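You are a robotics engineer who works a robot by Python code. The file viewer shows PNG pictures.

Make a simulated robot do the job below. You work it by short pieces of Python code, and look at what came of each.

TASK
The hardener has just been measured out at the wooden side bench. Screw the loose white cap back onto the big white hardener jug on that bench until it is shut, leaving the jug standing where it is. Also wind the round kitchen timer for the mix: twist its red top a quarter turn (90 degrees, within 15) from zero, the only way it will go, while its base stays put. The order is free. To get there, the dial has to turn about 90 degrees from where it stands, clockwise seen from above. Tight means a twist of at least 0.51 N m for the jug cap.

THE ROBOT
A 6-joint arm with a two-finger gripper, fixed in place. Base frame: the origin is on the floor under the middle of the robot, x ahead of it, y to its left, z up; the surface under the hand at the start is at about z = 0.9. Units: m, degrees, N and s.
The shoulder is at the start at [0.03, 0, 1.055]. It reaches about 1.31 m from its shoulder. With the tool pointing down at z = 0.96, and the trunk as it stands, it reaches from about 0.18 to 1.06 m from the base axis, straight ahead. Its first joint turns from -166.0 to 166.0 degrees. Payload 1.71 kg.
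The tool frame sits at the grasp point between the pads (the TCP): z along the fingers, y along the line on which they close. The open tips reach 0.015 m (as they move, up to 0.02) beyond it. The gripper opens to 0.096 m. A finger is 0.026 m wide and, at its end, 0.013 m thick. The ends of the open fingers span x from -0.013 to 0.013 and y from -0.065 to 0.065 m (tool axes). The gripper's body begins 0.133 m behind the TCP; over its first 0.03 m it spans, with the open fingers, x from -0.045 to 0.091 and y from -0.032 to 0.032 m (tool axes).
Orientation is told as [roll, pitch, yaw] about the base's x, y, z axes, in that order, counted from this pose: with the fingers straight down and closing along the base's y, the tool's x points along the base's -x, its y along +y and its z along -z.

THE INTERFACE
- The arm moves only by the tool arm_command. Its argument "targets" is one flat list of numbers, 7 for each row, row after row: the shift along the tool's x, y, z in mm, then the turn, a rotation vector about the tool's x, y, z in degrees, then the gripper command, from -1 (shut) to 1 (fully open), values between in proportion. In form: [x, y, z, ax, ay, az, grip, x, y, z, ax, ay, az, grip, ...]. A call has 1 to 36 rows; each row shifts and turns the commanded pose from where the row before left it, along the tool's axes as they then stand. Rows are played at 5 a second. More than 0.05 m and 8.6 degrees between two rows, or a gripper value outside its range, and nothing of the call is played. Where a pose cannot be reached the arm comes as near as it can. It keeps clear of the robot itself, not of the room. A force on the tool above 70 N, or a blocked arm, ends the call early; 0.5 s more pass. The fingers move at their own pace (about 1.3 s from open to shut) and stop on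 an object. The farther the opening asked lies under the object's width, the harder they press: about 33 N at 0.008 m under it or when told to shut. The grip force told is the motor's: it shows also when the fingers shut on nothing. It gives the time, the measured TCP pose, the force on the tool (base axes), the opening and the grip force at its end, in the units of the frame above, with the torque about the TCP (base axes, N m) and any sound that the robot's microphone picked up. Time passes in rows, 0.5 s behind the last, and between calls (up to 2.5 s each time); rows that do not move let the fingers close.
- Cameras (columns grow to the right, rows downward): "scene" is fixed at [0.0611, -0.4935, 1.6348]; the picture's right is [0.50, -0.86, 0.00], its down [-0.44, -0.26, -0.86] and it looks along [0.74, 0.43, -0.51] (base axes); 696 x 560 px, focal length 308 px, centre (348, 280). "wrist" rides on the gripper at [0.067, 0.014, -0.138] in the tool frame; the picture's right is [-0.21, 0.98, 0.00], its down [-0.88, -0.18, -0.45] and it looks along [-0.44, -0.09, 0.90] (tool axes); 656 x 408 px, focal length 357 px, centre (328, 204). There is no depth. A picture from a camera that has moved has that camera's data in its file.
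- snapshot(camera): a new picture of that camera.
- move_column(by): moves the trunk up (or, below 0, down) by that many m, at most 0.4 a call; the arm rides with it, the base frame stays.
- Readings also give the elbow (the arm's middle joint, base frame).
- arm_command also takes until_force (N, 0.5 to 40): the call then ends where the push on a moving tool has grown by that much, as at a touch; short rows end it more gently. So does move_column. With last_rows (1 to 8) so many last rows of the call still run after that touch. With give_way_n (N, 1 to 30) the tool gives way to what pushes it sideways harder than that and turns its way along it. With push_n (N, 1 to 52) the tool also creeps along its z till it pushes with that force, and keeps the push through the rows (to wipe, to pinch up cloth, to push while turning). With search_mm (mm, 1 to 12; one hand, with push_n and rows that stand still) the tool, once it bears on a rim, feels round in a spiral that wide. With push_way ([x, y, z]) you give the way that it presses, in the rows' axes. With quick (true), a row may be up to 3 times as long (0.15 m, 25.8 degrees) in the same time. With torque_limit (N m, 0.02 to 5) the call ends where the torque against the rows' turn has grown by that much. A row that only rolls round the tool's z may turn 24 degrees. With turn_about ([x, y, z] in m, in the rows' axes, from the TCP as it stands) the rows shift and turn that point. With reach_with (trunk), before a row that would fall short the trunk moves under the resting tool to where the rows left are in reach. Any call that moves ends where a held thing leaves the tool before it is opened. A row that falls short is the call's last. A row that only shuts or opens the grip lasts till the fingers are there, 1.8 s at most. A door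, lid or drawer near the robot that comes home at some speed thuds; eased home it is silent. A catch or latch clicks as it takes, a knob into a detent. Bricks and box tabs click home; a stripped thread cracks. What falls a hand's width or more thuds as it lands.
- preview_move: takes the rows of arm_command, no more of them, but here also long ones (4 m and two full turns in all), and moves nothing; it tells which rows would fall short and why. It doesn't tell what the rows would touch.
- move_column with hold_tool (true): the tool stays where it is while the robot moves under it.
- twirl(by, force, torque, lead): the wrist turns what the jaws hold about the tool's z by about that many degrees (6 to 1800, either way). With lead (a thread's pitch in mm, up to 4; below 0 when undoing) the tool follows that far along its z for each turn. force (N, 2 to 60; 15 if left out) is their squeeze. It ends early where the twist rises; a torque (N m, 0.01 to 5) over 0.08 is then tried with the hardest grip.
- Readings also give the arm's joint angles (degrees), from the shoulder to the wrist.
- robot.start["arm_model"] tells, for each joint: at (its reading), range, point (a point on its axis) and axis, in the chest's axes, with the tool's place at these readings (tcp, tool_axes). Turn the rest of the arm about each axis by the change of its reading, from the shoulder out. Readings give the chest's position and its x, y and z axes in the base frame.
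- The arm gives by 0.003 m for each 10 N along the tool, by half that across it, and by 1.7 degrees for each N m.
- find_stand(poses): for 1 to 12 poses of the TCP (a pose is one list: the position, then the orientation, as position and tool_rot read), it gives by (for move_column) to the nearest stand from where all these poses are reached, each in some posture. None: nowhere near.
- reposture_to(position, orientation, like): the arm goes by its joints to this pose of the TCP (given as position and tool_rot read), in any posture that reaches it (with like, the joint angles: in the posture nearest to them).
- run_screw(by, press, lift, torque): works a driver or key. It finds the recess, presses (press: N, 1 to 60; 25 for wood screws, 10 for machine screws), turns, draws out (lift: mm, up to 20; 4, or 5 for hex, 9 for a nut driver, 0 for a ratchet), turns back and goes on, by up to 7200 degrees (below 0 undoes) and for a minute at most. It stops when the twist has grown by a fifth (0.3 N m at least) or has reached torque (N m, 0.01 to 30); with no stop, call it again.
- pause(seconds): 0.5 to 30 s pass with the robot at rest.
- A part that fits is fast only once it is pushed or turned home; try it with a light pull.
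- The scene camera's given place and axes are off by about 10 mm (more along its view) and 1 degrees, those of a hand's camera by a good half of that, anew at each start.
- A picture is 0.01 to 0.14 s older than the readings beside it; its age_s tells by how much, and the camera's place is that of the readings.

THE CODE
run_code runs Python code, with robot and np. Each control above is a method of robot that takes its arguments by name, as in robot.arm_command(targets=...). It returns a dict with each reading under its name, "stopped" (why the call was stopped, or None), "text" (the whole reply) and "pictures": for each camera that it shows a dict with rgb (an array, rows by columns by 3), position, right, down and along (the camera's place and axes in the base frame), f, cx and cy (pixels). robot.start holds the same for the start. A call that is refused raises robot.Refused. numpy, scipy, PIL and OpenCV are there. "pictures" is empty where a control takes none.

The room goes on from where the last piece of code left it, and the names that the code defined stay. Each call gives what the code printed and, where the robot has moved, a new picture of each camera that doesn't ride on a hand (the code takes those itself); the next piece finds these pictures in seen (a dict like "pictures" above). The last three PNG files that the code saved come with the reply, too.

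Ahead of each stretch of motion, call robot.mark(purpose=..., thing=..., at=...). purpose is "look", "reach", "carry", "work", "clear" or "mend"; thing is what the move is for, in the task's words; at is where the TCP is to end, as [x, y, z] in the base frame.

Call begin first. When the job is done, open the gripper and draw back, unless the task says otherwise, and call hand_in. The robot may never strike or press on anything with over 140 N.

Request:
begin()

```text
The code runs in /workdir/runs/start0.
time_s: 0.0
position: [0.5018, -0.3667, 1.3203]
tool_rot: [-0.1, 0.2, 0.0]
wrist_force: [0.0, -0.5, -0.6]
moment: [-0.03, -0.01, -0.01]
gripper_width: 0.0963
finger_force: 0.0
joint angles: [39.4, 2.2, 0.0, 86.6, 0.5, 89.3, -39.4]
elbow: [0.046, -0.01, 1.5559]
trunk travel left (down, up): [-0.222, 0.168]
chest position: [0.016, -0.0001, 1.0537]
chest axes: [[0.9999, 0.0004, -0.0156], [-0.0004, 1.0, 0.0], [0.0156, 0.0, 0.9999]]
at 0 s; pictures: scene
```

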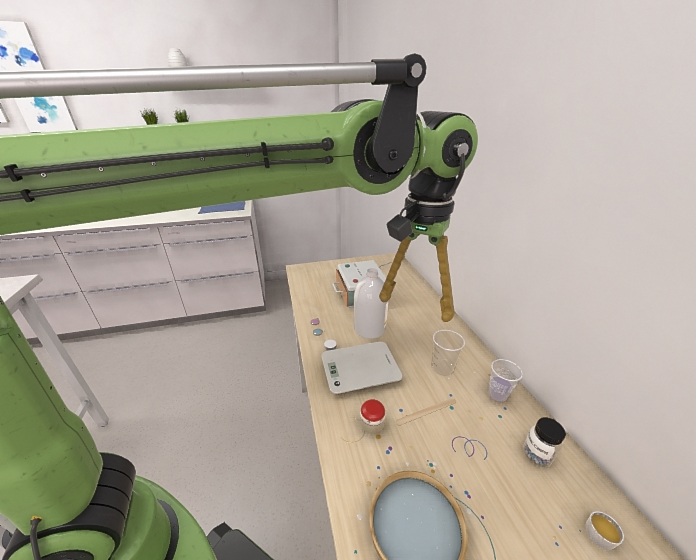

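```python
from PIL import Image
import json
print(robot.start.keys())
print(robot.start['arm_model'])
s=robot.snapshot(camera='scene'); w=robot.snapshot(camera='wrist')
S0=s['pictures']['scene']; W0=w['pictures']['wrist']
for p in (S0,W0): print({k:v for k,v in p.items() if k!='rgb'})
def save(p,name,box=None,k=1):
    im=Image.fromarray(np.asarray(p['rgb']).astype('uint8'))
    if box: im=im.crop(box)
    im=im.resize((int(im.width*k),int(im.height*k)),Image.BICUBIC); im.save(name)
save(S0,'s.png',(280,240,480,450),5)
save(W0,'w.png',None,2)
```

```text
dict_keys(['stopped', 'text', 'time_s', 'position', 'tool_rot', 'wrist_force', 'moment', 'gripper_width', 'finger_force', 'joint angles', 'elbow', 'trunk travel left (down, up)', 'chest position', 'chest axes', 'pictures', 'arm_model'])
{'at': [39.38, 2.17, 0.0, 86.62, 0.48, 89.32, -39.39], 'range': [[-164.0, 164.0], [-52.0, 84.0], [0.0, 0.0], [28.0, 167.0], [-164.0, 164.0], [-115.0, 115.0], [-172.0, 172.0]], 'point': [[0.0163, 0.0, -0.1774], [0.0135, 0.0, 0.0006], [0.0156, -0.0036, 0.1503], [0.0203, -0.012, 0.4996], [0.3754, -0.3038, 0.5323], [0.4527, -0.3673, 0.5335], [0.4546, -0.3673, 0.4686]], 'axis': [[0.0156, 0.0, -0.9999], [0.0, 0.0, 0.0], [0.0, 0.0, 0.0], [0.0, 0.0, 0.0], [0.7728, -0.6345, 0.0121], [0.6343, 0.7729, 0.0183], [0.0302, -0.0011, -0.9996]], 'slides': [False, False, False, False, False, False, False], 'tcp': [0.4603, -0.3676, 0.2816], 'tool_axes': [[-0.9996, -0.0001, -0.0302], [-0.0001, 1.0, -0.0011], [0.0302, -0.0011, -0.9996]]}
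{'position': array([ 0.0611, -0.4935,  1.6348]), 'right': array([ 0.5048, -0.8633,  0.    ]), 'down': array([-0.4444, -0.2598, -0.8573]), 'along': array([ 0.7401,  0.4328, -0.5148]), 'f': 307.6, 'cx': 348.0, 'cy': 280.0, 'age_s': 0.045}
{'position': array([ 0.435 , -0.3513,  1.4582]), 'right': array([ 0.2057,  0.9787, -0.0018]), 'down': array([ 0.8769, -0.1835,  0.4443]), 'along': array([ 0.4344, -0.0929, -0.8959]), 'f': 356.7, 'cx': 328.0, 'cy': 204.0, 'age_s': 0.025}
at 0 s; pictures: s.png, w.png
```

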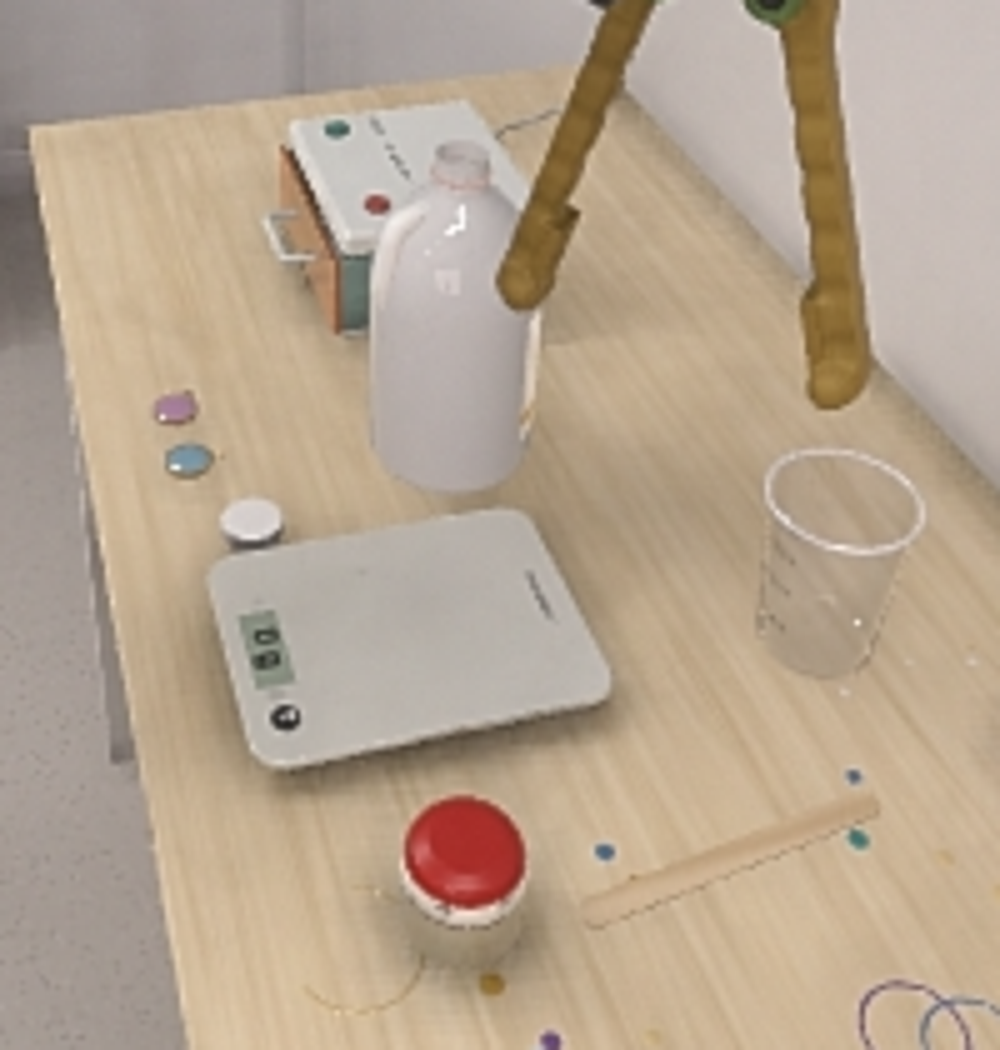

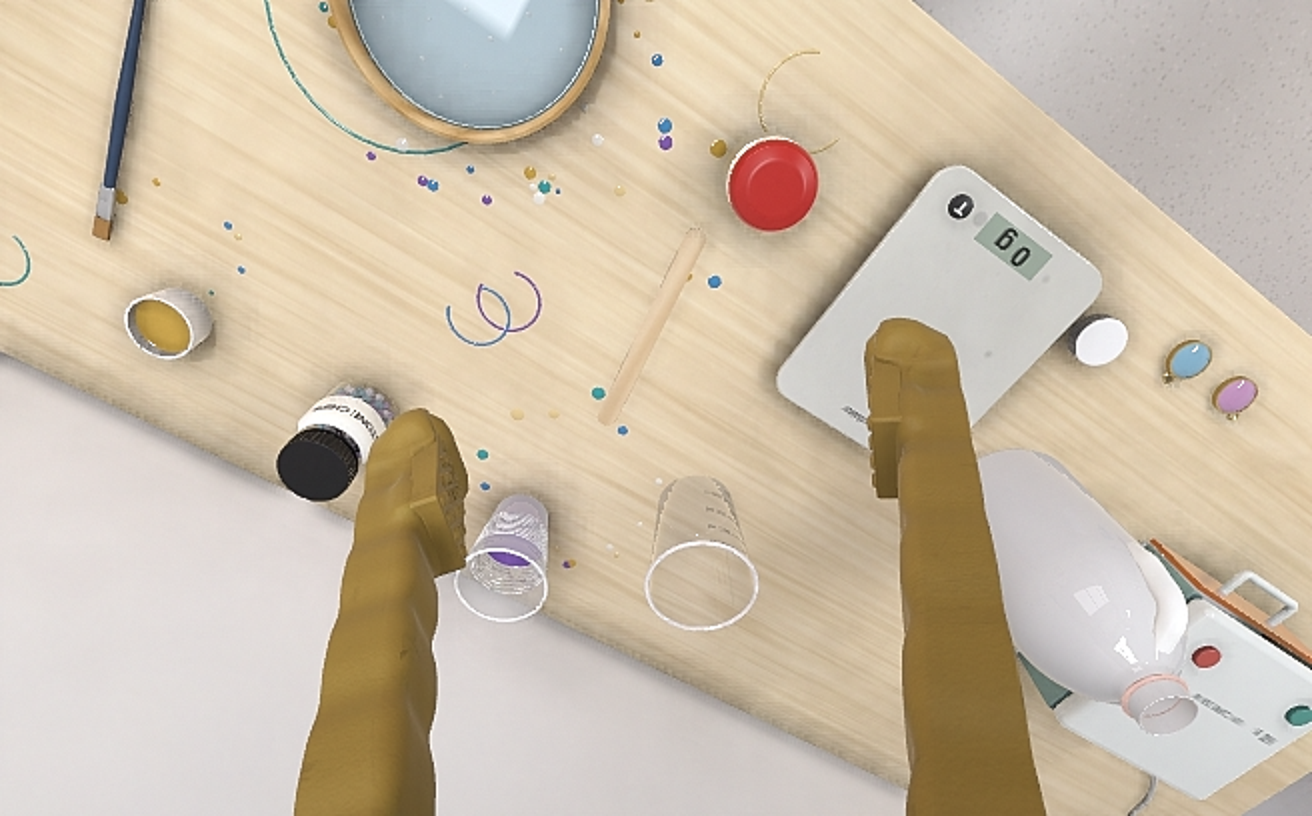

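```python
from scipy.spatial.transform import Rotation as Rot
np.set_printoptions(precision=4,suppress=True)
def ray(p,u,v):
    d=np.array(p['along'])+np.array(p['right'])*(u-p['cx'])/p['f']+np.array(p['down'])*(v-p['cy'])/p['f']
    return np.array(p['position']),d/np.linalg.norm(d)
def onz(p,u,v,z):
    o,d=ray(p,u,v); return o+d*(z-o[2])/d[2]
def proj(p,X):
    d=np.array(X)-np.array(p['position']); z=d@np.array(p['along'])
    return np.stack([p['cx']+p['f']*(d@np.array(p['right']))/z,p['cy']+p['f']*(d@np.array(p['down']))/z],-1)
def tri(obs):
    A=np.zeros((3,3));b=np.zeros(3)
    for p,u,v in obs:
        o,d=ray(p,u,v);M=np.eye(3)-np.outer(d,d);A+=M;b+=M@o
    X=np.linalg.solve(A,b)
    return X,[np.round(proj(p,X)-[u,v],1) for p,u,v in obs]
def sc(x,y): return (S0,280+x/5,240+y/5)
def wr(x,y): return (W0,x/2,y/2)
pts={'cap':((251,519),(1101,340)),'mouth':((462,153),(1168,715)),'timer':((465,845),(774,185)),'blue':((604,852),(714,282)),'gold':((491,984),(718,148)),'teal':((858,839),(598,393)),'blue2':((853,776),(622,430)),'gemb':((188,459),(1189,359)),'gemp':((175,407),(1235,395)),'T':((285,717),(961,207)),'red':((376,204),(1207,657)),'green':((337,129),(1299,715)),'cup':((844,501),(702,585))}
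for k,(a,b) in pts.items(): print(k,*tri([sc(*a),wr(*b)]))
save(W0,'w.png',(480,130,656,400),5)
save(W0,'w2.png',(345,50,430,135),10)
save(S0,'s.png',(350,385,400,445),15)
```

```text
cap [ 0.7213 -0.0338  0.8965] [array([-0.5, -0.4]), array([-1.5,  0.1])]
mouth [ 0.8644 -0.1153  1.1413] [array([-0.4, -0.4]), array([-1.6, -0.5])]
timer [ 0.5328 -0.2901  0.9404] [array([-0.8, -0.2]), array([-1.3,  0.7])]
blue [ 0.613  -0.3412  0.8746] [array([-0.5, -0. ]), array([-0.7,  0.5])]
gold [ 0.5083 -0.3205  0.8779] [array([-0.7, -0.1]), array([-0.9,  0.6])]
teal [ 0.6946 -0.4621  0.8725] [array([-0.7,  0.1]), array([-0.7,  0.7])]
blue2 [ 0.7353 -0.4489  0.8739] [array([-0.6,  0.1]), array([-0.6,  0.6])]
gemb [0.7583 0.0457 0.889 ] [array([-0.4, -0.4]), array([-1.4, -0.1])]
gemp [0.8003 0.087  0.892 ] [array([-0.3, -0.4]), array([-1.3, -0.2])]
T [ 0.5859 -0.1467  0.8989] [array([-0.6, -0.3]), array([-1.2,  0.4])]
red [1.0027 0.0249 0.988 ] [array([-0.4, -0.5]), array([-1.7, -0.6])]
green [1.0737 0.1027 1.0035] [array([-0.2, -0.5]), array([-1.5, -1. ])]
cup [ 0.836  -0.3981  0.9867] [array([-0.6,  0.3]), array([-0.7,  1. ])]
at 0 s; pictures: w.png, w2.png, s.png
```

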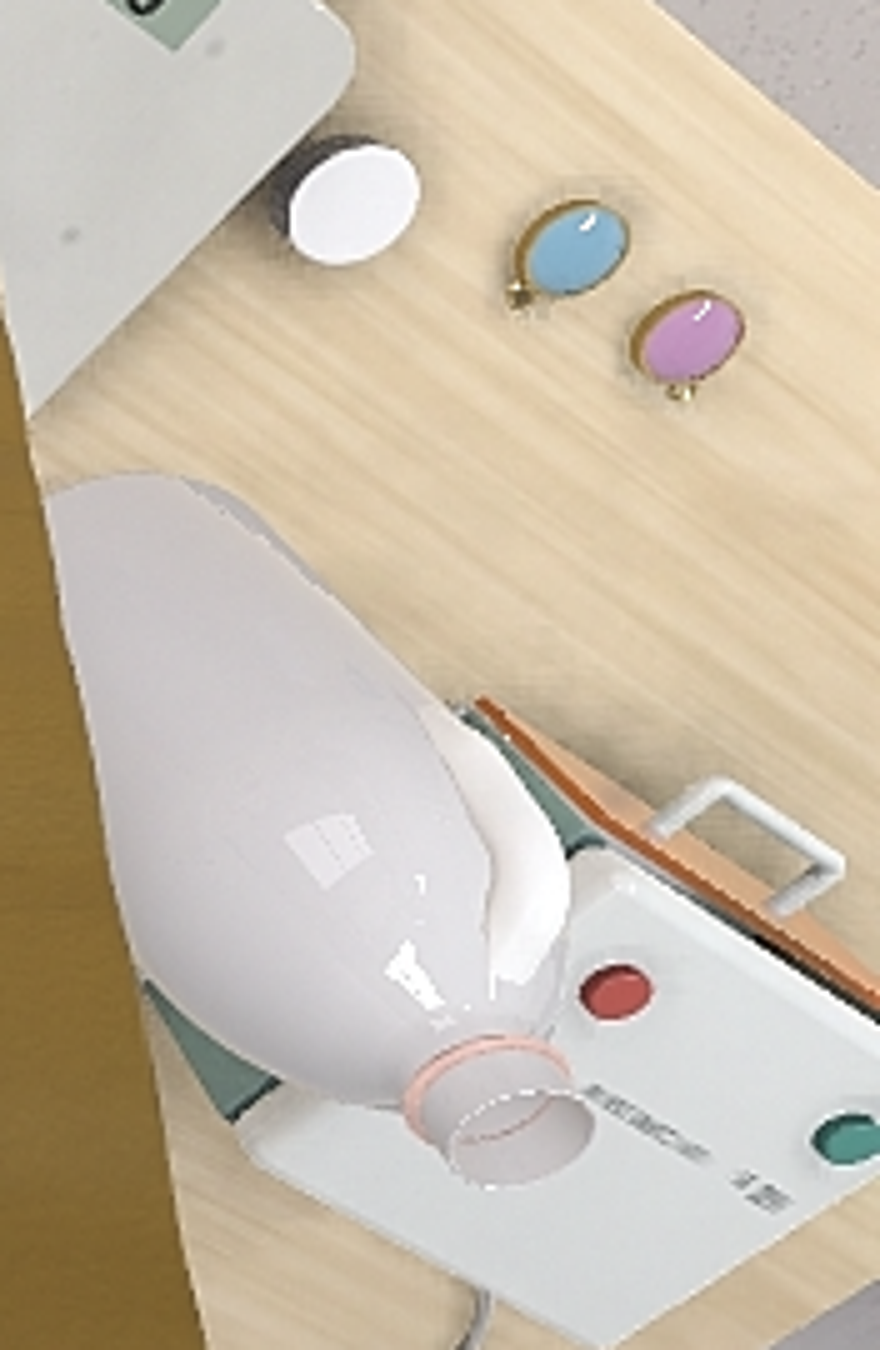

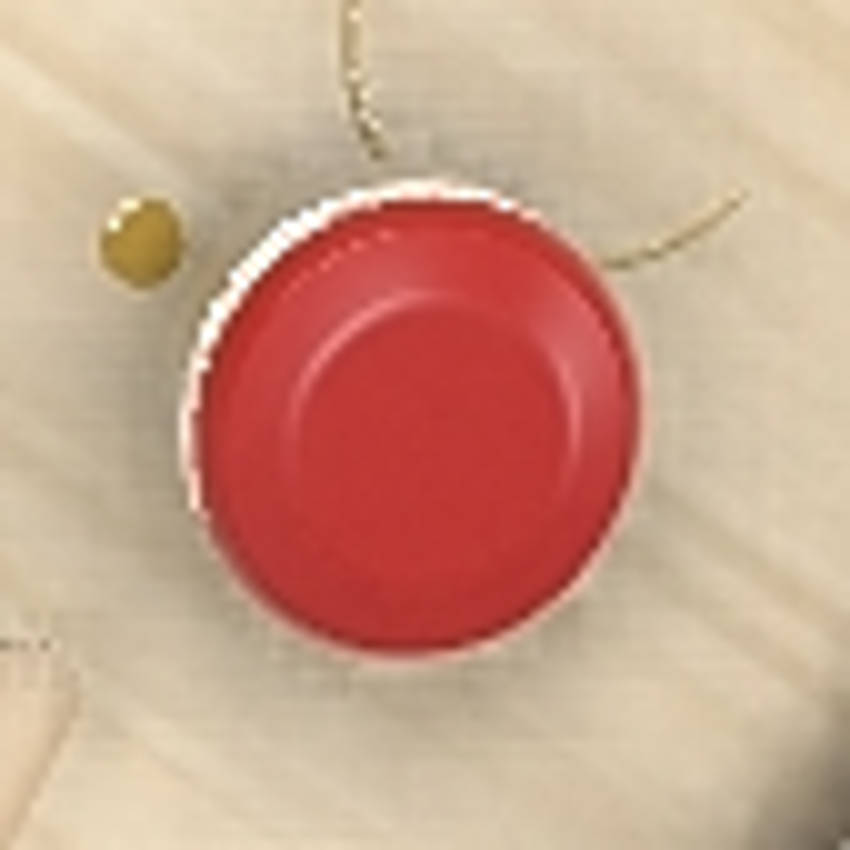

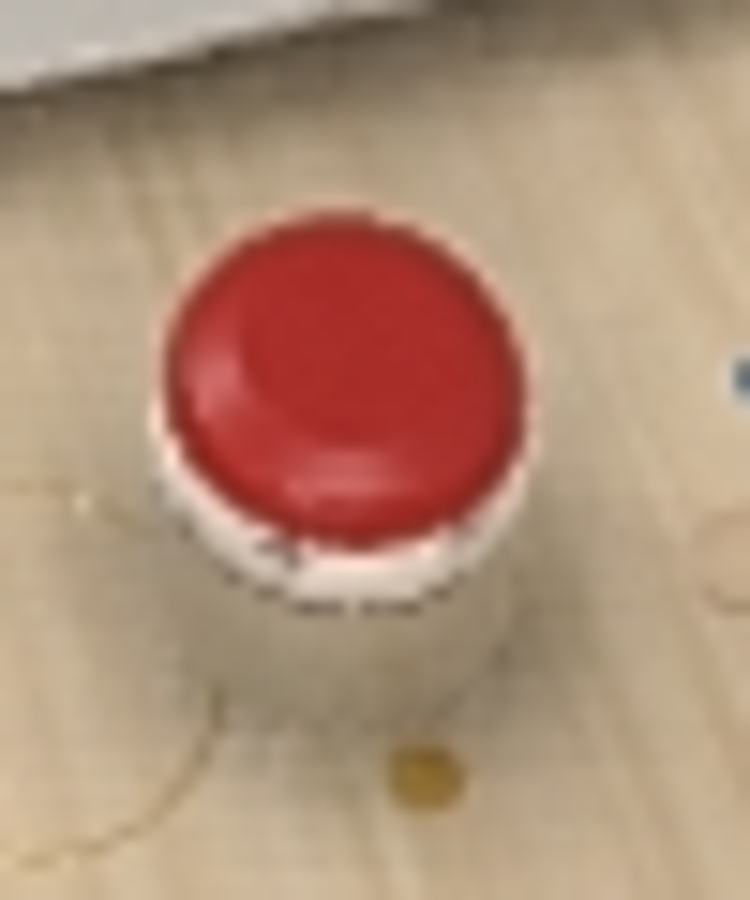

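```python
R0=np.diag([-1.,1,-1])
def Rof(rpy): return Rot.from_euler('xyz',rpy,degrees=True).as_matrix()@R0
last=dict(robot.start)
def show(r):
    global last
    last=r
    print({k:r.get(k) for k in ['stopped','time_s','position','tool_rot','wrist_force','moment','gripper_width','finger_force','joint angles']})
    return r
grip=1.0
def gcmd(w): return float(np.clip(w/0.096*2-1,-1,1))
def path_rows(pts,rpy,g=None,step=0.04,astep=8.0,dyaw=None,nmin=2,start=None,ease=True):
    # Bezier path from the present pose via control points to pts[-1]
    st=start or last
    p0=np.array(st['position'],float); e0=np.array(st['tool_rot'],float)
    P=[p0]+[np.array(p,float) for p in pts]
    e1=np.array(rpy,float)
    d=(e1[2]-e0[2]+180)%360-180 if dyaw is None else dyaw
    e1[2]=e0[2]+d
    g1=grip if g is None else g
    def bez(t):
        Q=P
        while len(Q)>1: Q=[(1-t)*a+t*b for a,b in zip(Q[:-1],Q[1:])]
        return Q[0]
    for n in range(nmin,37):
        wv=np.ones(n)
        if ease and n>=4: wv[0]=wv[-1]=0.5
        ts=np.r_[0,np.cumsum(wv)/wv.sum()]
        ps=[bez(t) for t in ts]; Rs=[Rof(e0+(e1-e0)*t) for t in ts]
        rows=[]
        for i in range(n):
            rows.append(list(Rs[i].T@(ps[i+1]-ps[i])*1000)+list(Rot.from_matrix(Rs[i].T@Rs[i+1]).as_rotvec(degrees=True))+[g1])
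        rows=np.array(rows)
        if np.linalg.norm(rows[:,:3],axis=1).max()<=step*1000 and np.linalg.norm(rows[:,3:6],axis=1).max()<=astep: return rows
    raise Exception('too long')
def go(pts,rpy,g=None,step=0.04,astep=8.0,dyaw=None,nmin=2,**kw):
    global grip
    rows=path_rows(pts,rpy,g,step,astep,dyaw,nmin)
    r=robot.arm_command(targets=[float(x) for x in rows.ravel()],**kw)
    grip=float(rows[-1,6])
    return show(r)
Ws=[]
def snapw():
    r=robot.snapshot(camera='wrist'); p=r['pictures']['wrist']
    p['tcp']=np.array(r.get('position',last['position'])); p['rpy']=np.array(r.get('tool_rot',last['tool_rot'])); p['w']=r.get('gripper_width',last['gripper_width'])
    Ws.append(p); return p
W0['tcp']=np.array(robot.start['position']);W0['rpy']=np.array(robot.start['tool_rot']);Ws.append(W0)
print(w.keys())
robot.mark(purpose='reach',thing='kitchen timer',at=[0.533,-0.29,0.93])
go([[0.52,-0.31,1.10]],[0,0,15])
W1=snapw(); save(W1,'w.png',None,2)
```

```text
dict_keys(['stopped', 'text', 'taken', 'pictures'])
{'stopped': None, 'time_s': 1.9, 'position': [0.5197, -0.3092, 1.0996], 'tool_rot': [-0.1, -0.4, 15.1], 'wrist_force': [0.0, 0.7, 0.7], 'moment': [0.0, -0.01, -0.03], 'gripper_width': 0.0963, 'finger_force': 0.1, 'joint angles': [33.5, 4.9, 0.0, 114.7, 0.7, 89.0, -48.6]}
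at 2 s; pictures: scene, w.png
```

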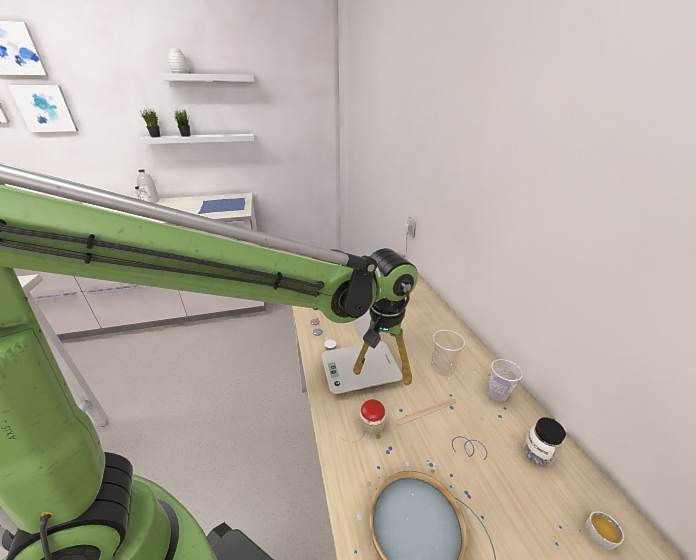

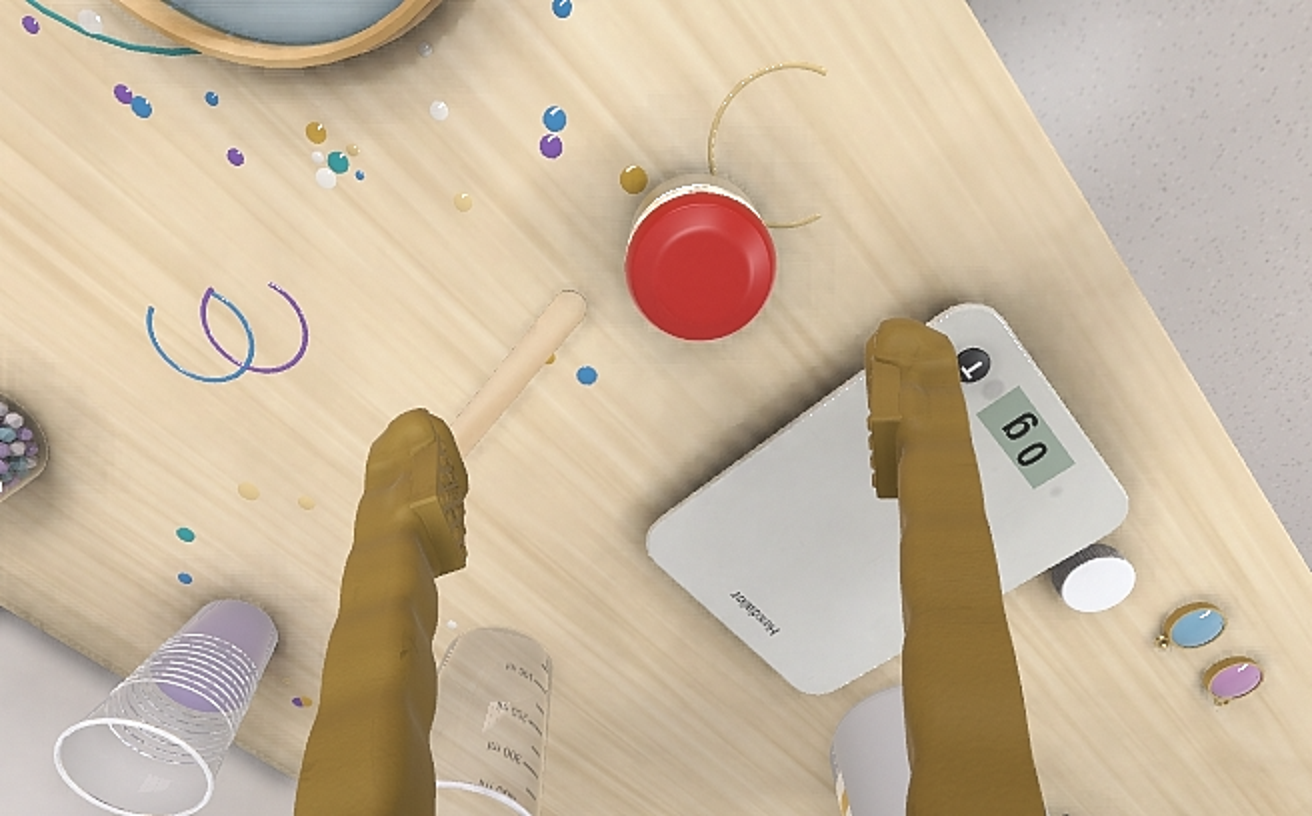

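```python
S1=seen['scene']
p1={'cap':(1097,584),'timer':(700,268),'blue':(587,375),'gold':(633,179),'teal':(185,534),'blue2':(185,578),'gemb':(1197,626),'gemp':(1235,680),'T':(972,366)}
for k,c in p1.items():
    a,b=pts[k]
    print(k,*tri([wr(*b),(W1,c[0]/2,c[1]/2)]),'|',*tri([sc(*a),wr(*b),(W1,c[0]/2,c[1]/2)]))
save(W1,'w.png',(295,70,405,180),9)
save(W1,'w2.png',(500,240,640,360),7)
```

```text
cap [ 0.7132 -0.0414  0.9134] [array([-0.2,  0.2]), array([ 0.4, -0.2])] | [ 0.7162 -0.0383  0.906 ] [array([-0.3, -1.1]), array([-0.9, -0.1]), array([-1.3, -2.3])]
timer [ 0.5298 -0.2901  0.9514] [array([-0.5, -0.2]), array([0.8, 0.4])] | [ 0.5327 -0.29    0.9406] [array([-0.8, -0.2]), array([-1.3,  0.6]), array([-0.2,  0.2])]
blue [ 0.606  -0.3406  0.8947] [array([-0.2, -0.1]), array([0.4, 0.2])] | [ 0.6129 -0.3417  0.8761] [array([-0.3, -0.3]), array([-0.9,  0.7]), array([ 0.8, -1. ])]
gold [ 0.5042 -0.3205  0.9027] [array([-0.2, -0.4]), array([0.2, 0.6])] | [ 0.5078 -0.3209  0.8791] [array([-0.6, -0.1]), array([-1.2,  0.3]), array([0.4, 0.4])]
teal [ 0.5866 -0.4272  1.0844] [array([-8.1, -9.3]), array([13.9, 21.9])] | [ 0.6126 -0.4587  1.0143] [array([ -0.7, -12.8]), array([-20.9,  -8.5]), array([ 31. , -14.4])]
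blue2 [ 0.599  -0.4198  1.0973] [array([-12.1, -14.5]), array([19.5, 34.9])] | [ 0.6249 -0.4476  1.0368] [array([ -1.4, -11.9]), array([-24.4, -13.3]), array([34. , -3.5])]
gemb [0.7491 0.0367 0.9056] [array([ 0.3, -0.2]), array([-0.4,  0.1])] | [0.7501 0.0381 0.9015] [array([-0.2, -1.1]), array([-0.6, -0.8]), array([-1.9, -1.6])]
gemp [0.7911 0.0778 0.9071] [array([ 0.2, -0.1]), array([-0.2,  0. ])] | [0.7914 0.0785 0.9043] [array([-0.1, -0.9]), array([-0.6, -0.8]), array([-1.4, -1.5])]
T [ 0.581  -0.1507  0.9154] [array([ 0.2, -0.2]), array([-0.3,  0.2])] | [ 0.5852 -0.1464  0.9016] [array([-0.8, -0.8]), array([-0.3,  0.3]), array([-2.5, -1.2])]
at 2 s; pictures: w.png, w2.png
```

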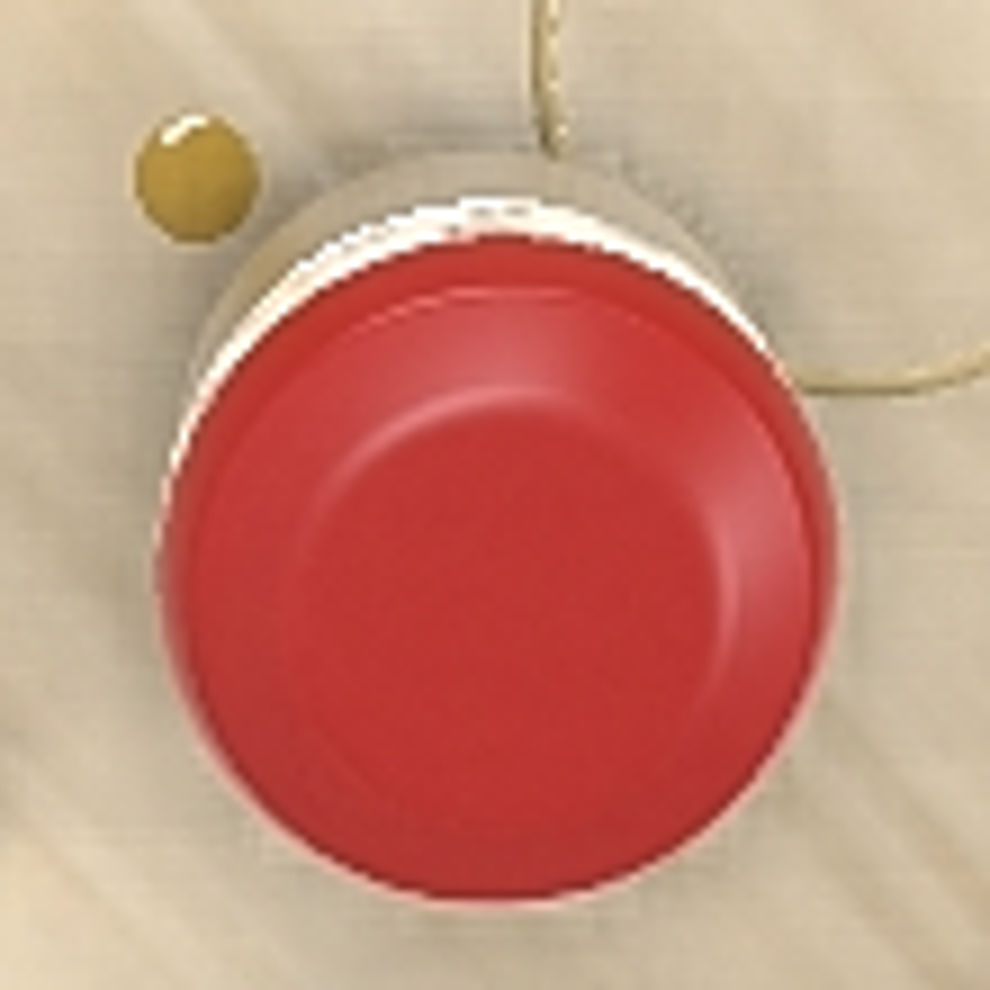

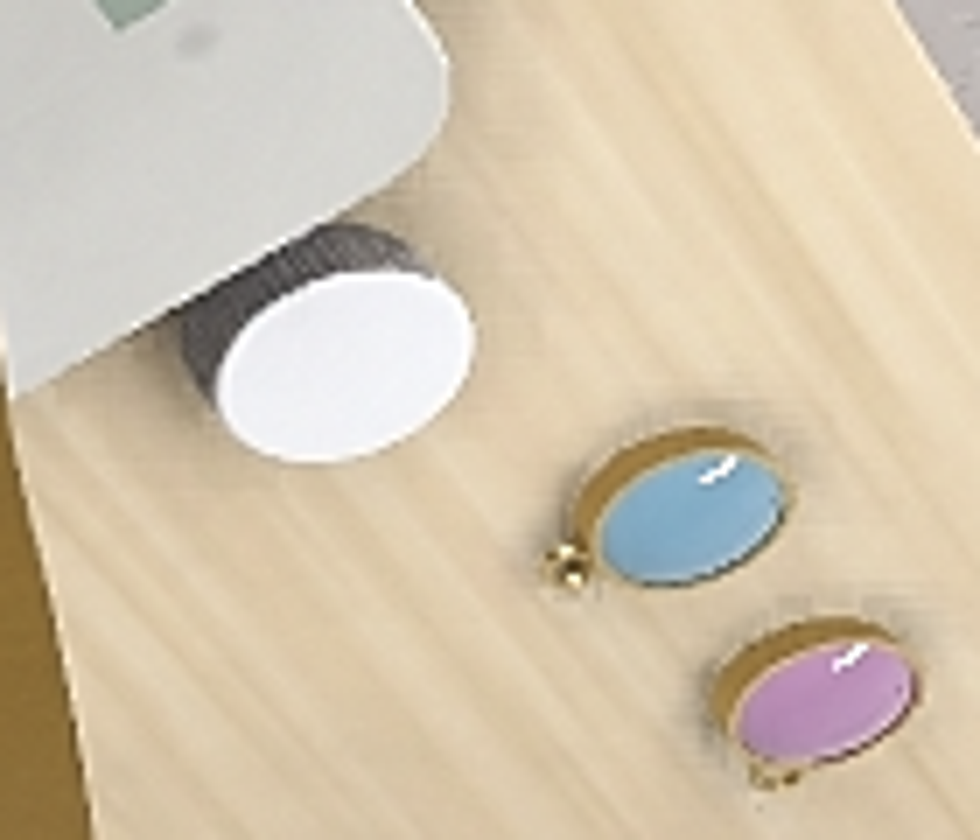

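```python
go([[0.529,-0.290,1.0]],[0,0,50])
W2=snapw(); save(W2,'w.png',None,2)
```

```text
{'stopped': None, 'time_s': 4.2, 'position': [0.5284, -0.2908, 1.0013], 'tool_rot': [0.1, 0.3, 50.0], 'wrist_force': [0.1, -0.1, -0.3], 'moment': [-0.02, -0.01, -0.01], 'gripper_width': 0.0963, 'finger_force': 0.0, 'joint angles': [31.2, 11.3, 0.0, 127.9, 0.2, 89.5, -81.2]}
at 4 s; pictures: scene, w.png
```

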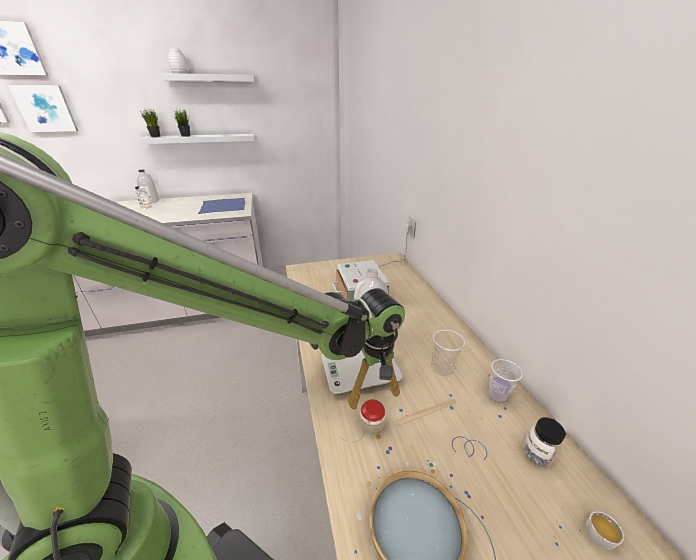

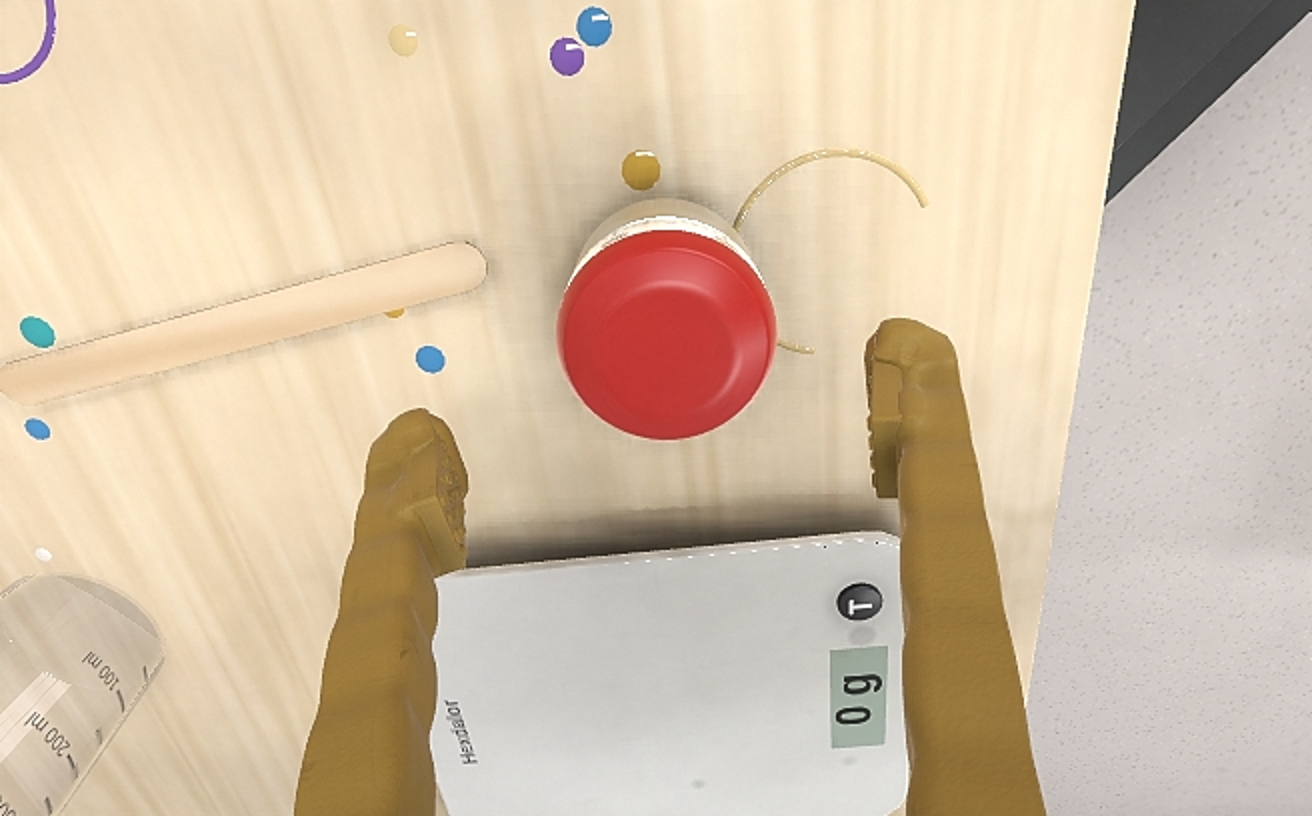

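```python
import cv2
from scipy.optimize import least_squares
from scipy import ndimage as ndi
def edge_pts(p,u,v,rmin,rmax,n=48,chan=None):
    im=np.asarray(p['rgb']).astype(float)
    out=[]
    for a in np.linspace(0,2*np.pi,n,endpoint=False):
        rs=np.arange(rmin,rmax,0.1)
        xs=u+rs*np.cos(a)-0.5; ys=v+rs*np.sin(a)-0.5
        pr=np.stack([ndi.map_coordinates(im[...,c],[ys,xs],order=1,mode='nearest') for c in range(3)],-1)
        gr=ndi.gaussian_filter1d(pr,5,axis=0,order=1,mode='nearest')
        gm=np.linalg.norm(gr,axis=1) if chan is None else gr@np.array(chan,float)
        i=gm.argmax(); out.append((xs[i]+0.5,ys[i]+0.5))
    return np.array(out)
def blob(p,u,v,r):
    for _ in range(2):
        e=edge_pts(p,u,v,r*0.55,r*1.5)
        def f(x):
            d=e-x[:2]; a=np.arctan2(d[:,1],d[:,0]); return np.hypot(*d.T)-(x[2]+x[3]*np.cos(2*a)+x[4]*np.sin(2*a))
        x=least_squares(f,[u,v,r,0,0],loss='cauchy',f_scale=0.25).x; u,v=x[:2]
    return (u,v)
# obs: name -> list of (view, u, v) ; coordinates from 2x pictures
raw={'blue':[(W0,714,282,7),(W1,587,375,10),(W2,430,358,14)],
'gold':[(W0,718,148,9),(W1,633,179,14),(W2,641,169,20)],
'teal':[(W0,598,393,6.5),(W2,37,332,16)],
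'blue2':[(W0,622,430,5),(W2,37,429,12)],
'T':[(W0,961,207,14),(W2,859,601,21)],
'b3':[(W0,665,125,7),(W1,554,118,12),(W2,594,26,18)],
'p3':[(W0,665,143,7),(W1,551,146,12),(W2,567,56,18)],
'y3':[(W0,620,190,5),(W1,463,202,9),(W2,403,40,15)],
'b4':[(W0,657,60,6),(W1,562,6,10)],
'p4':[(W0,487,200,5),(W1,235,157,8.5)],
'b5':[(W0,470,169,4),(W1,212,98,7)],
'p5':[(W0,371,156,5),(W1,30,24,8.5)],
't6':[(W0,482,454,5),(W1,185,534,8)],
'b6':[(W0,485,486,4),(W1,185,578,6.5)],
'cap':[(W0,1101,340,26),(W1,1098,585,32)],
}
OBS={k:[(p,*blob(p,u/2,v/2,r/2)) for p,u,v,r in L] for k,L in raw.items()}
OBS['b4'][1]=(W1,281,3.3)
for k,(u,v) in {'blue':sc(604,852)[1:],'gold':sc(491,984)[1:],'teal':sc(858,839)[1:],'blue2':sc(853,776)[1:],'T':sc(285,717)[1:],'cap':sc(251,519)[1:]}.items(): OBS[k].append((S0,u,v))
def adj(p,c):
    M=np.array([p['right'],p['down'],p['along']]).T
    M2=M@Rot.from_rotvec(c[3:6]).as_matrix()
    q=dict(p); q['position']=np.array(p['position'])+M@c[:3]; q['right'],q['down'],q['along']=M2.T
    return q
def isS(p): return p['cx']==348
def BA(OBS,extra=None,verbose=True):
    names=list(OBS); X0=np.concatenate([tri(OBS[k])[0] for k in names]); nv=len(Ws)
    idx={id(p):i for i,p in enumerate(Ws)}
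    def cam(p,x): return adj(p,x[6:12]) if isS(p) else adj(p,x[:6]+x[12+6*idx[id(p)]:18+6*idx[id(p)]])
    def f(x,det=False):
        res=[x[:3]/0.004,x[3:6]/0.007,x[6:9]/0.01,x[9:12]/0.015,(x[12:12+6*nv].reshape(-1,6)/np.array([.0003]*3+[.001]*3)).ravel()]
        X=x[12+6*nv:].reshape(-1,3); cs={}
        for k,Xk in zip(names,X):
            rr=[]
            for p,u,v in OBS[k]:
                if id(p) not in cs: cs[id(p)]=cam(p,x)
                rr.append(proj(cs[id(p)],Xk)-[u,v])
            if det: print(k,Xk,np.round(np.ravel(rr),1))
            res.append(np.ravel(rr)/0.3)
        if extra: res.append(extra(x,dict(zip(names,X))))
        return np.concatenate(res)
    s=least_squares(f,np.r_[np.zeros(12+6*nv),X0],loss='soft_l1',x_scale=0.001)
    if verbose: f(s.x,True)
    C=np.linalg.inv(s.jac.T@s.jac); sd=np.sqrt(np.diag(C))
    print('wrist',s.x[:6],sd[:6],'\nscene',s.x[6:12],sd[6:12]); 
    if verbose: print(s.x[12:12+6*nv].reshape(-1,6))
    return s.x,dict(zip(names,s.x[12+6*nv:].reshape(-1,3))),(lambda p: cam(p,s.x) if isS(p) or id(p) in idx else adj(p,s.x[:6]))
xb,PX,cal=BA(OBS)
save(W2,'w.png',(265,85,405,235),7)
save(W2,'w2.png',(170,140,500,310),4)
```

```text
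blue [ 0.5965 -0.3413  0.9013] [-0.   0.   0.1 -0.1 -0.   0.   0.1 -0.1]
gold [ 0.4975 -0.3213  0.9015] [-0.1  0.  -0.   0.   0.   0.  -0.1  0. ]
teal [ 0.6732 -0.4562  0.9022] [-0.1  0.1  0.  -0.  -0.1 -0.1]
blue2 [ 0.7123 -0.4435  0.9029] [ 0.  0. -0. -0. -0.  0.]
T [ 0.5716 -0.1541  0.9196] [-0.  -0.  -0.   0.1 -0.   0.2]
b3 [ 0.4737 -0.3569  0.9029] [-0.   0.1  0.  -0.   0.  -0. ]
p3 [ 0.4852 -0.3588  0.9012] [-0.1  0.1  0.1  0.2  0.1 -0.1]
y3 [ 0.5119 -0.3997  0.9022] [-0.  -0.1  0.1 -0.1 -0.1  0. ]
b4 [ 0.4302 -0.3535  0.9041] [ 0.  -0.1 -0.   0.1]
p4 [ 0.4973 -0.4997  0.9048] [ 0.  0. -0. -0.]
b5 [ 0.4736 -0.5047  0.9054] [ 0.  0.  0. -0.]
p5 [ 0.4493 -0.5737  0.9056] [-0.  -0.1 -0.   0.1]
t6 [ 0.7103 -0.5723  0.9043] [-0. -0.  0.  0.]
b6 [ 0.743  -0.5804  0.9044] [ 0.  0. -0. -0.]
cap [ 0.7051 -0.0432  0.9145] [ 0.1 -0.  -0.  -0.   0.1 -0.1]
wrist [ 0.0014 -0.0046 -0.0041  0.0033 -0.0062 -0.003 ] [0.0019 0.0035 0.0057 0.0041 0.0051 0.0065] 
scene [-0.0028  0.0051  0.0113  0.0043 -0.0024 -0.0039] [0.006  0.0079 0.0049 0.0077 0.0069 0.0065]
[[-0.0001  0.     -0.     -0.0001 -0.0007 -0.0003]
 [ 0.0002 -0.      0.0002  0.0001  0.0009  0.0001]
 [-0.0001  0.     -0.0001  0.     -0.0002  0.0001]]
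at 4 s; pictures: w.png, w2.png
```

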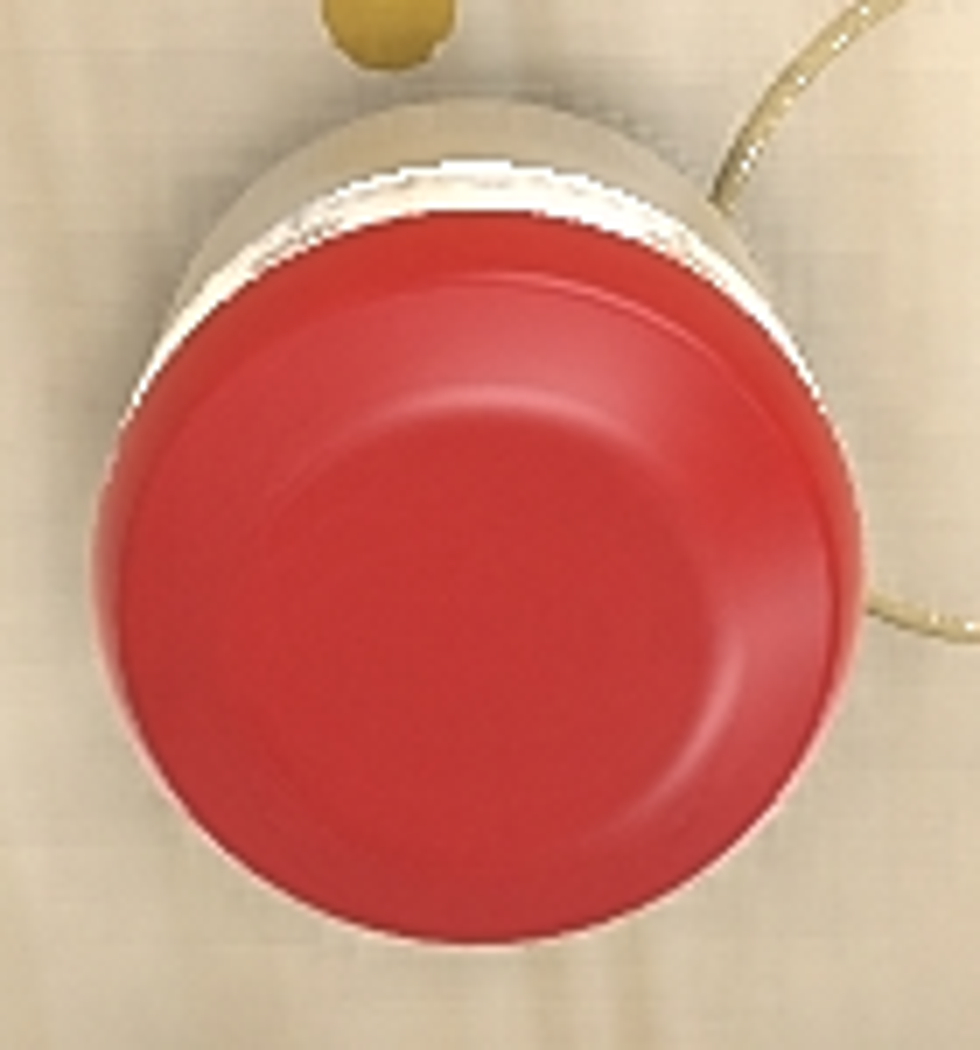

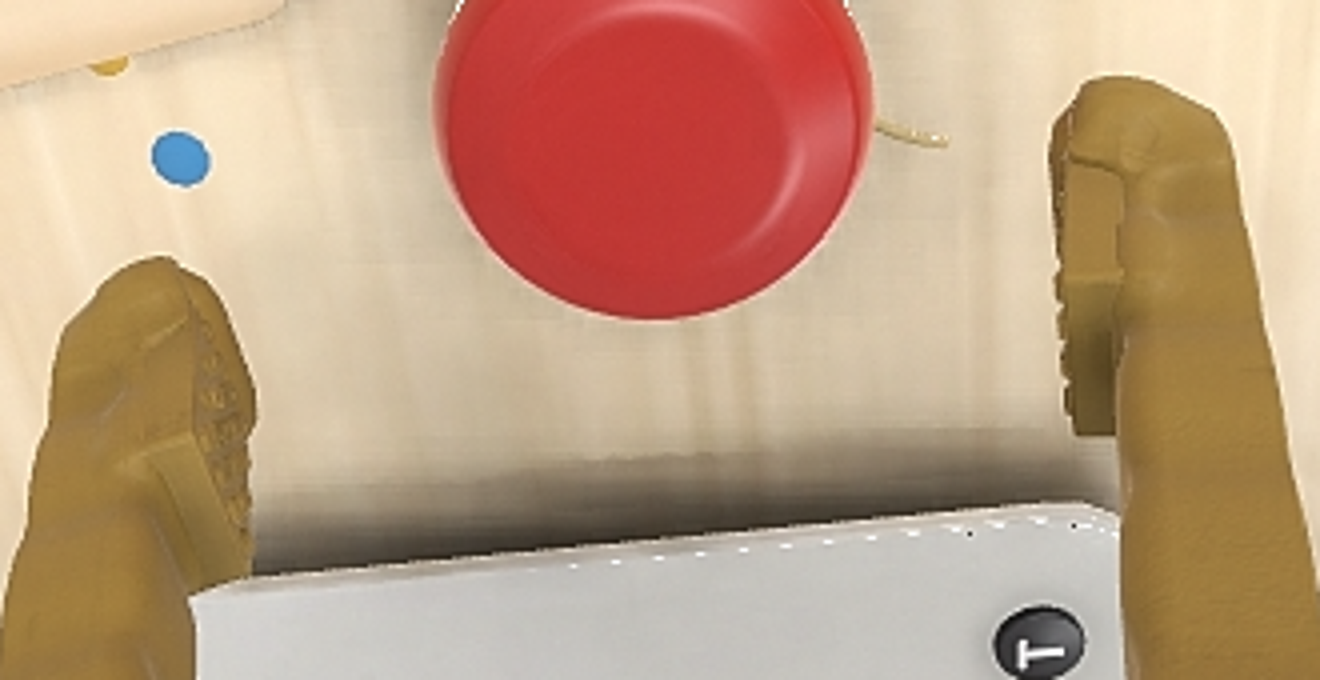

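```python
save(W2,'w.png',(180,195,250,300),9)
save(W2,'w2.png',(420,150,490,255),9)
Rt=Rof(W2['rpy']); 
WT=dict(W2); WT['position']=Rt.T@(W2['position']-W2['tcp'])
for k in ('right','down','along'): WT[k]=Rt.T@W2[k]
print({k:WT[k] for k in ('position','right','down','along')})
def mirror(c,l,r):
    q=adj(WT,c); m=dict(q)
    for k in ('position','right','down','along'): m[k]=q[k]*np.array([1,-1,1])
    return tri([(m,*l),(q,*r)])
F=[((170+190/4,140+433/4),(170+1060/4,140+272/4)),((170+148/4,140+452/4),(170+1122/4,140+277/4)),((170+243/4,140+578/4),(170+1075/4,140+433/4))]
for l,r in F: print(mirror(np.zeros(6),l,r),mirror(xb[:6],l,r))
```

```text
{'position': array([ 0.0682,  0.0139, -0.1374]), 'right': array([-0.2054,  0.9786, -0.0027]), 'down': array([-0.8759, -0.1851, -0.4454]), 'along': array([-0.4365, -0.0891,  0.8953])}
(array([ 0.0085,  0.0376, -0.0331]), [array([ 0. , -0.2]), array([0.1, 0.2])]) (array([ 0.0068,  0.0426, -0.0208]), [array([-0.1, -0.5]), array([0.1, 0.6])])
(array([ 0.0058,  0.0432, -0.0307]), [array([0.1, 0.3]), array([-0.1, -0.3])]) (array([ 0.0038,  0.0488, -0.0183]), [array([ 0. , -0.1]), array([0. , 0.1])])
(array([-0.0062,  0.0373, -0.0351]), [array([ 0. , -0.1]), array([0. , 0.2])]) (array([-0.0099,  0.0422, -0.0228]), [array([-0. , -0.5]), array([0.1, 0.5])])
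at 4 s; pictures: w.png, w2.png
```

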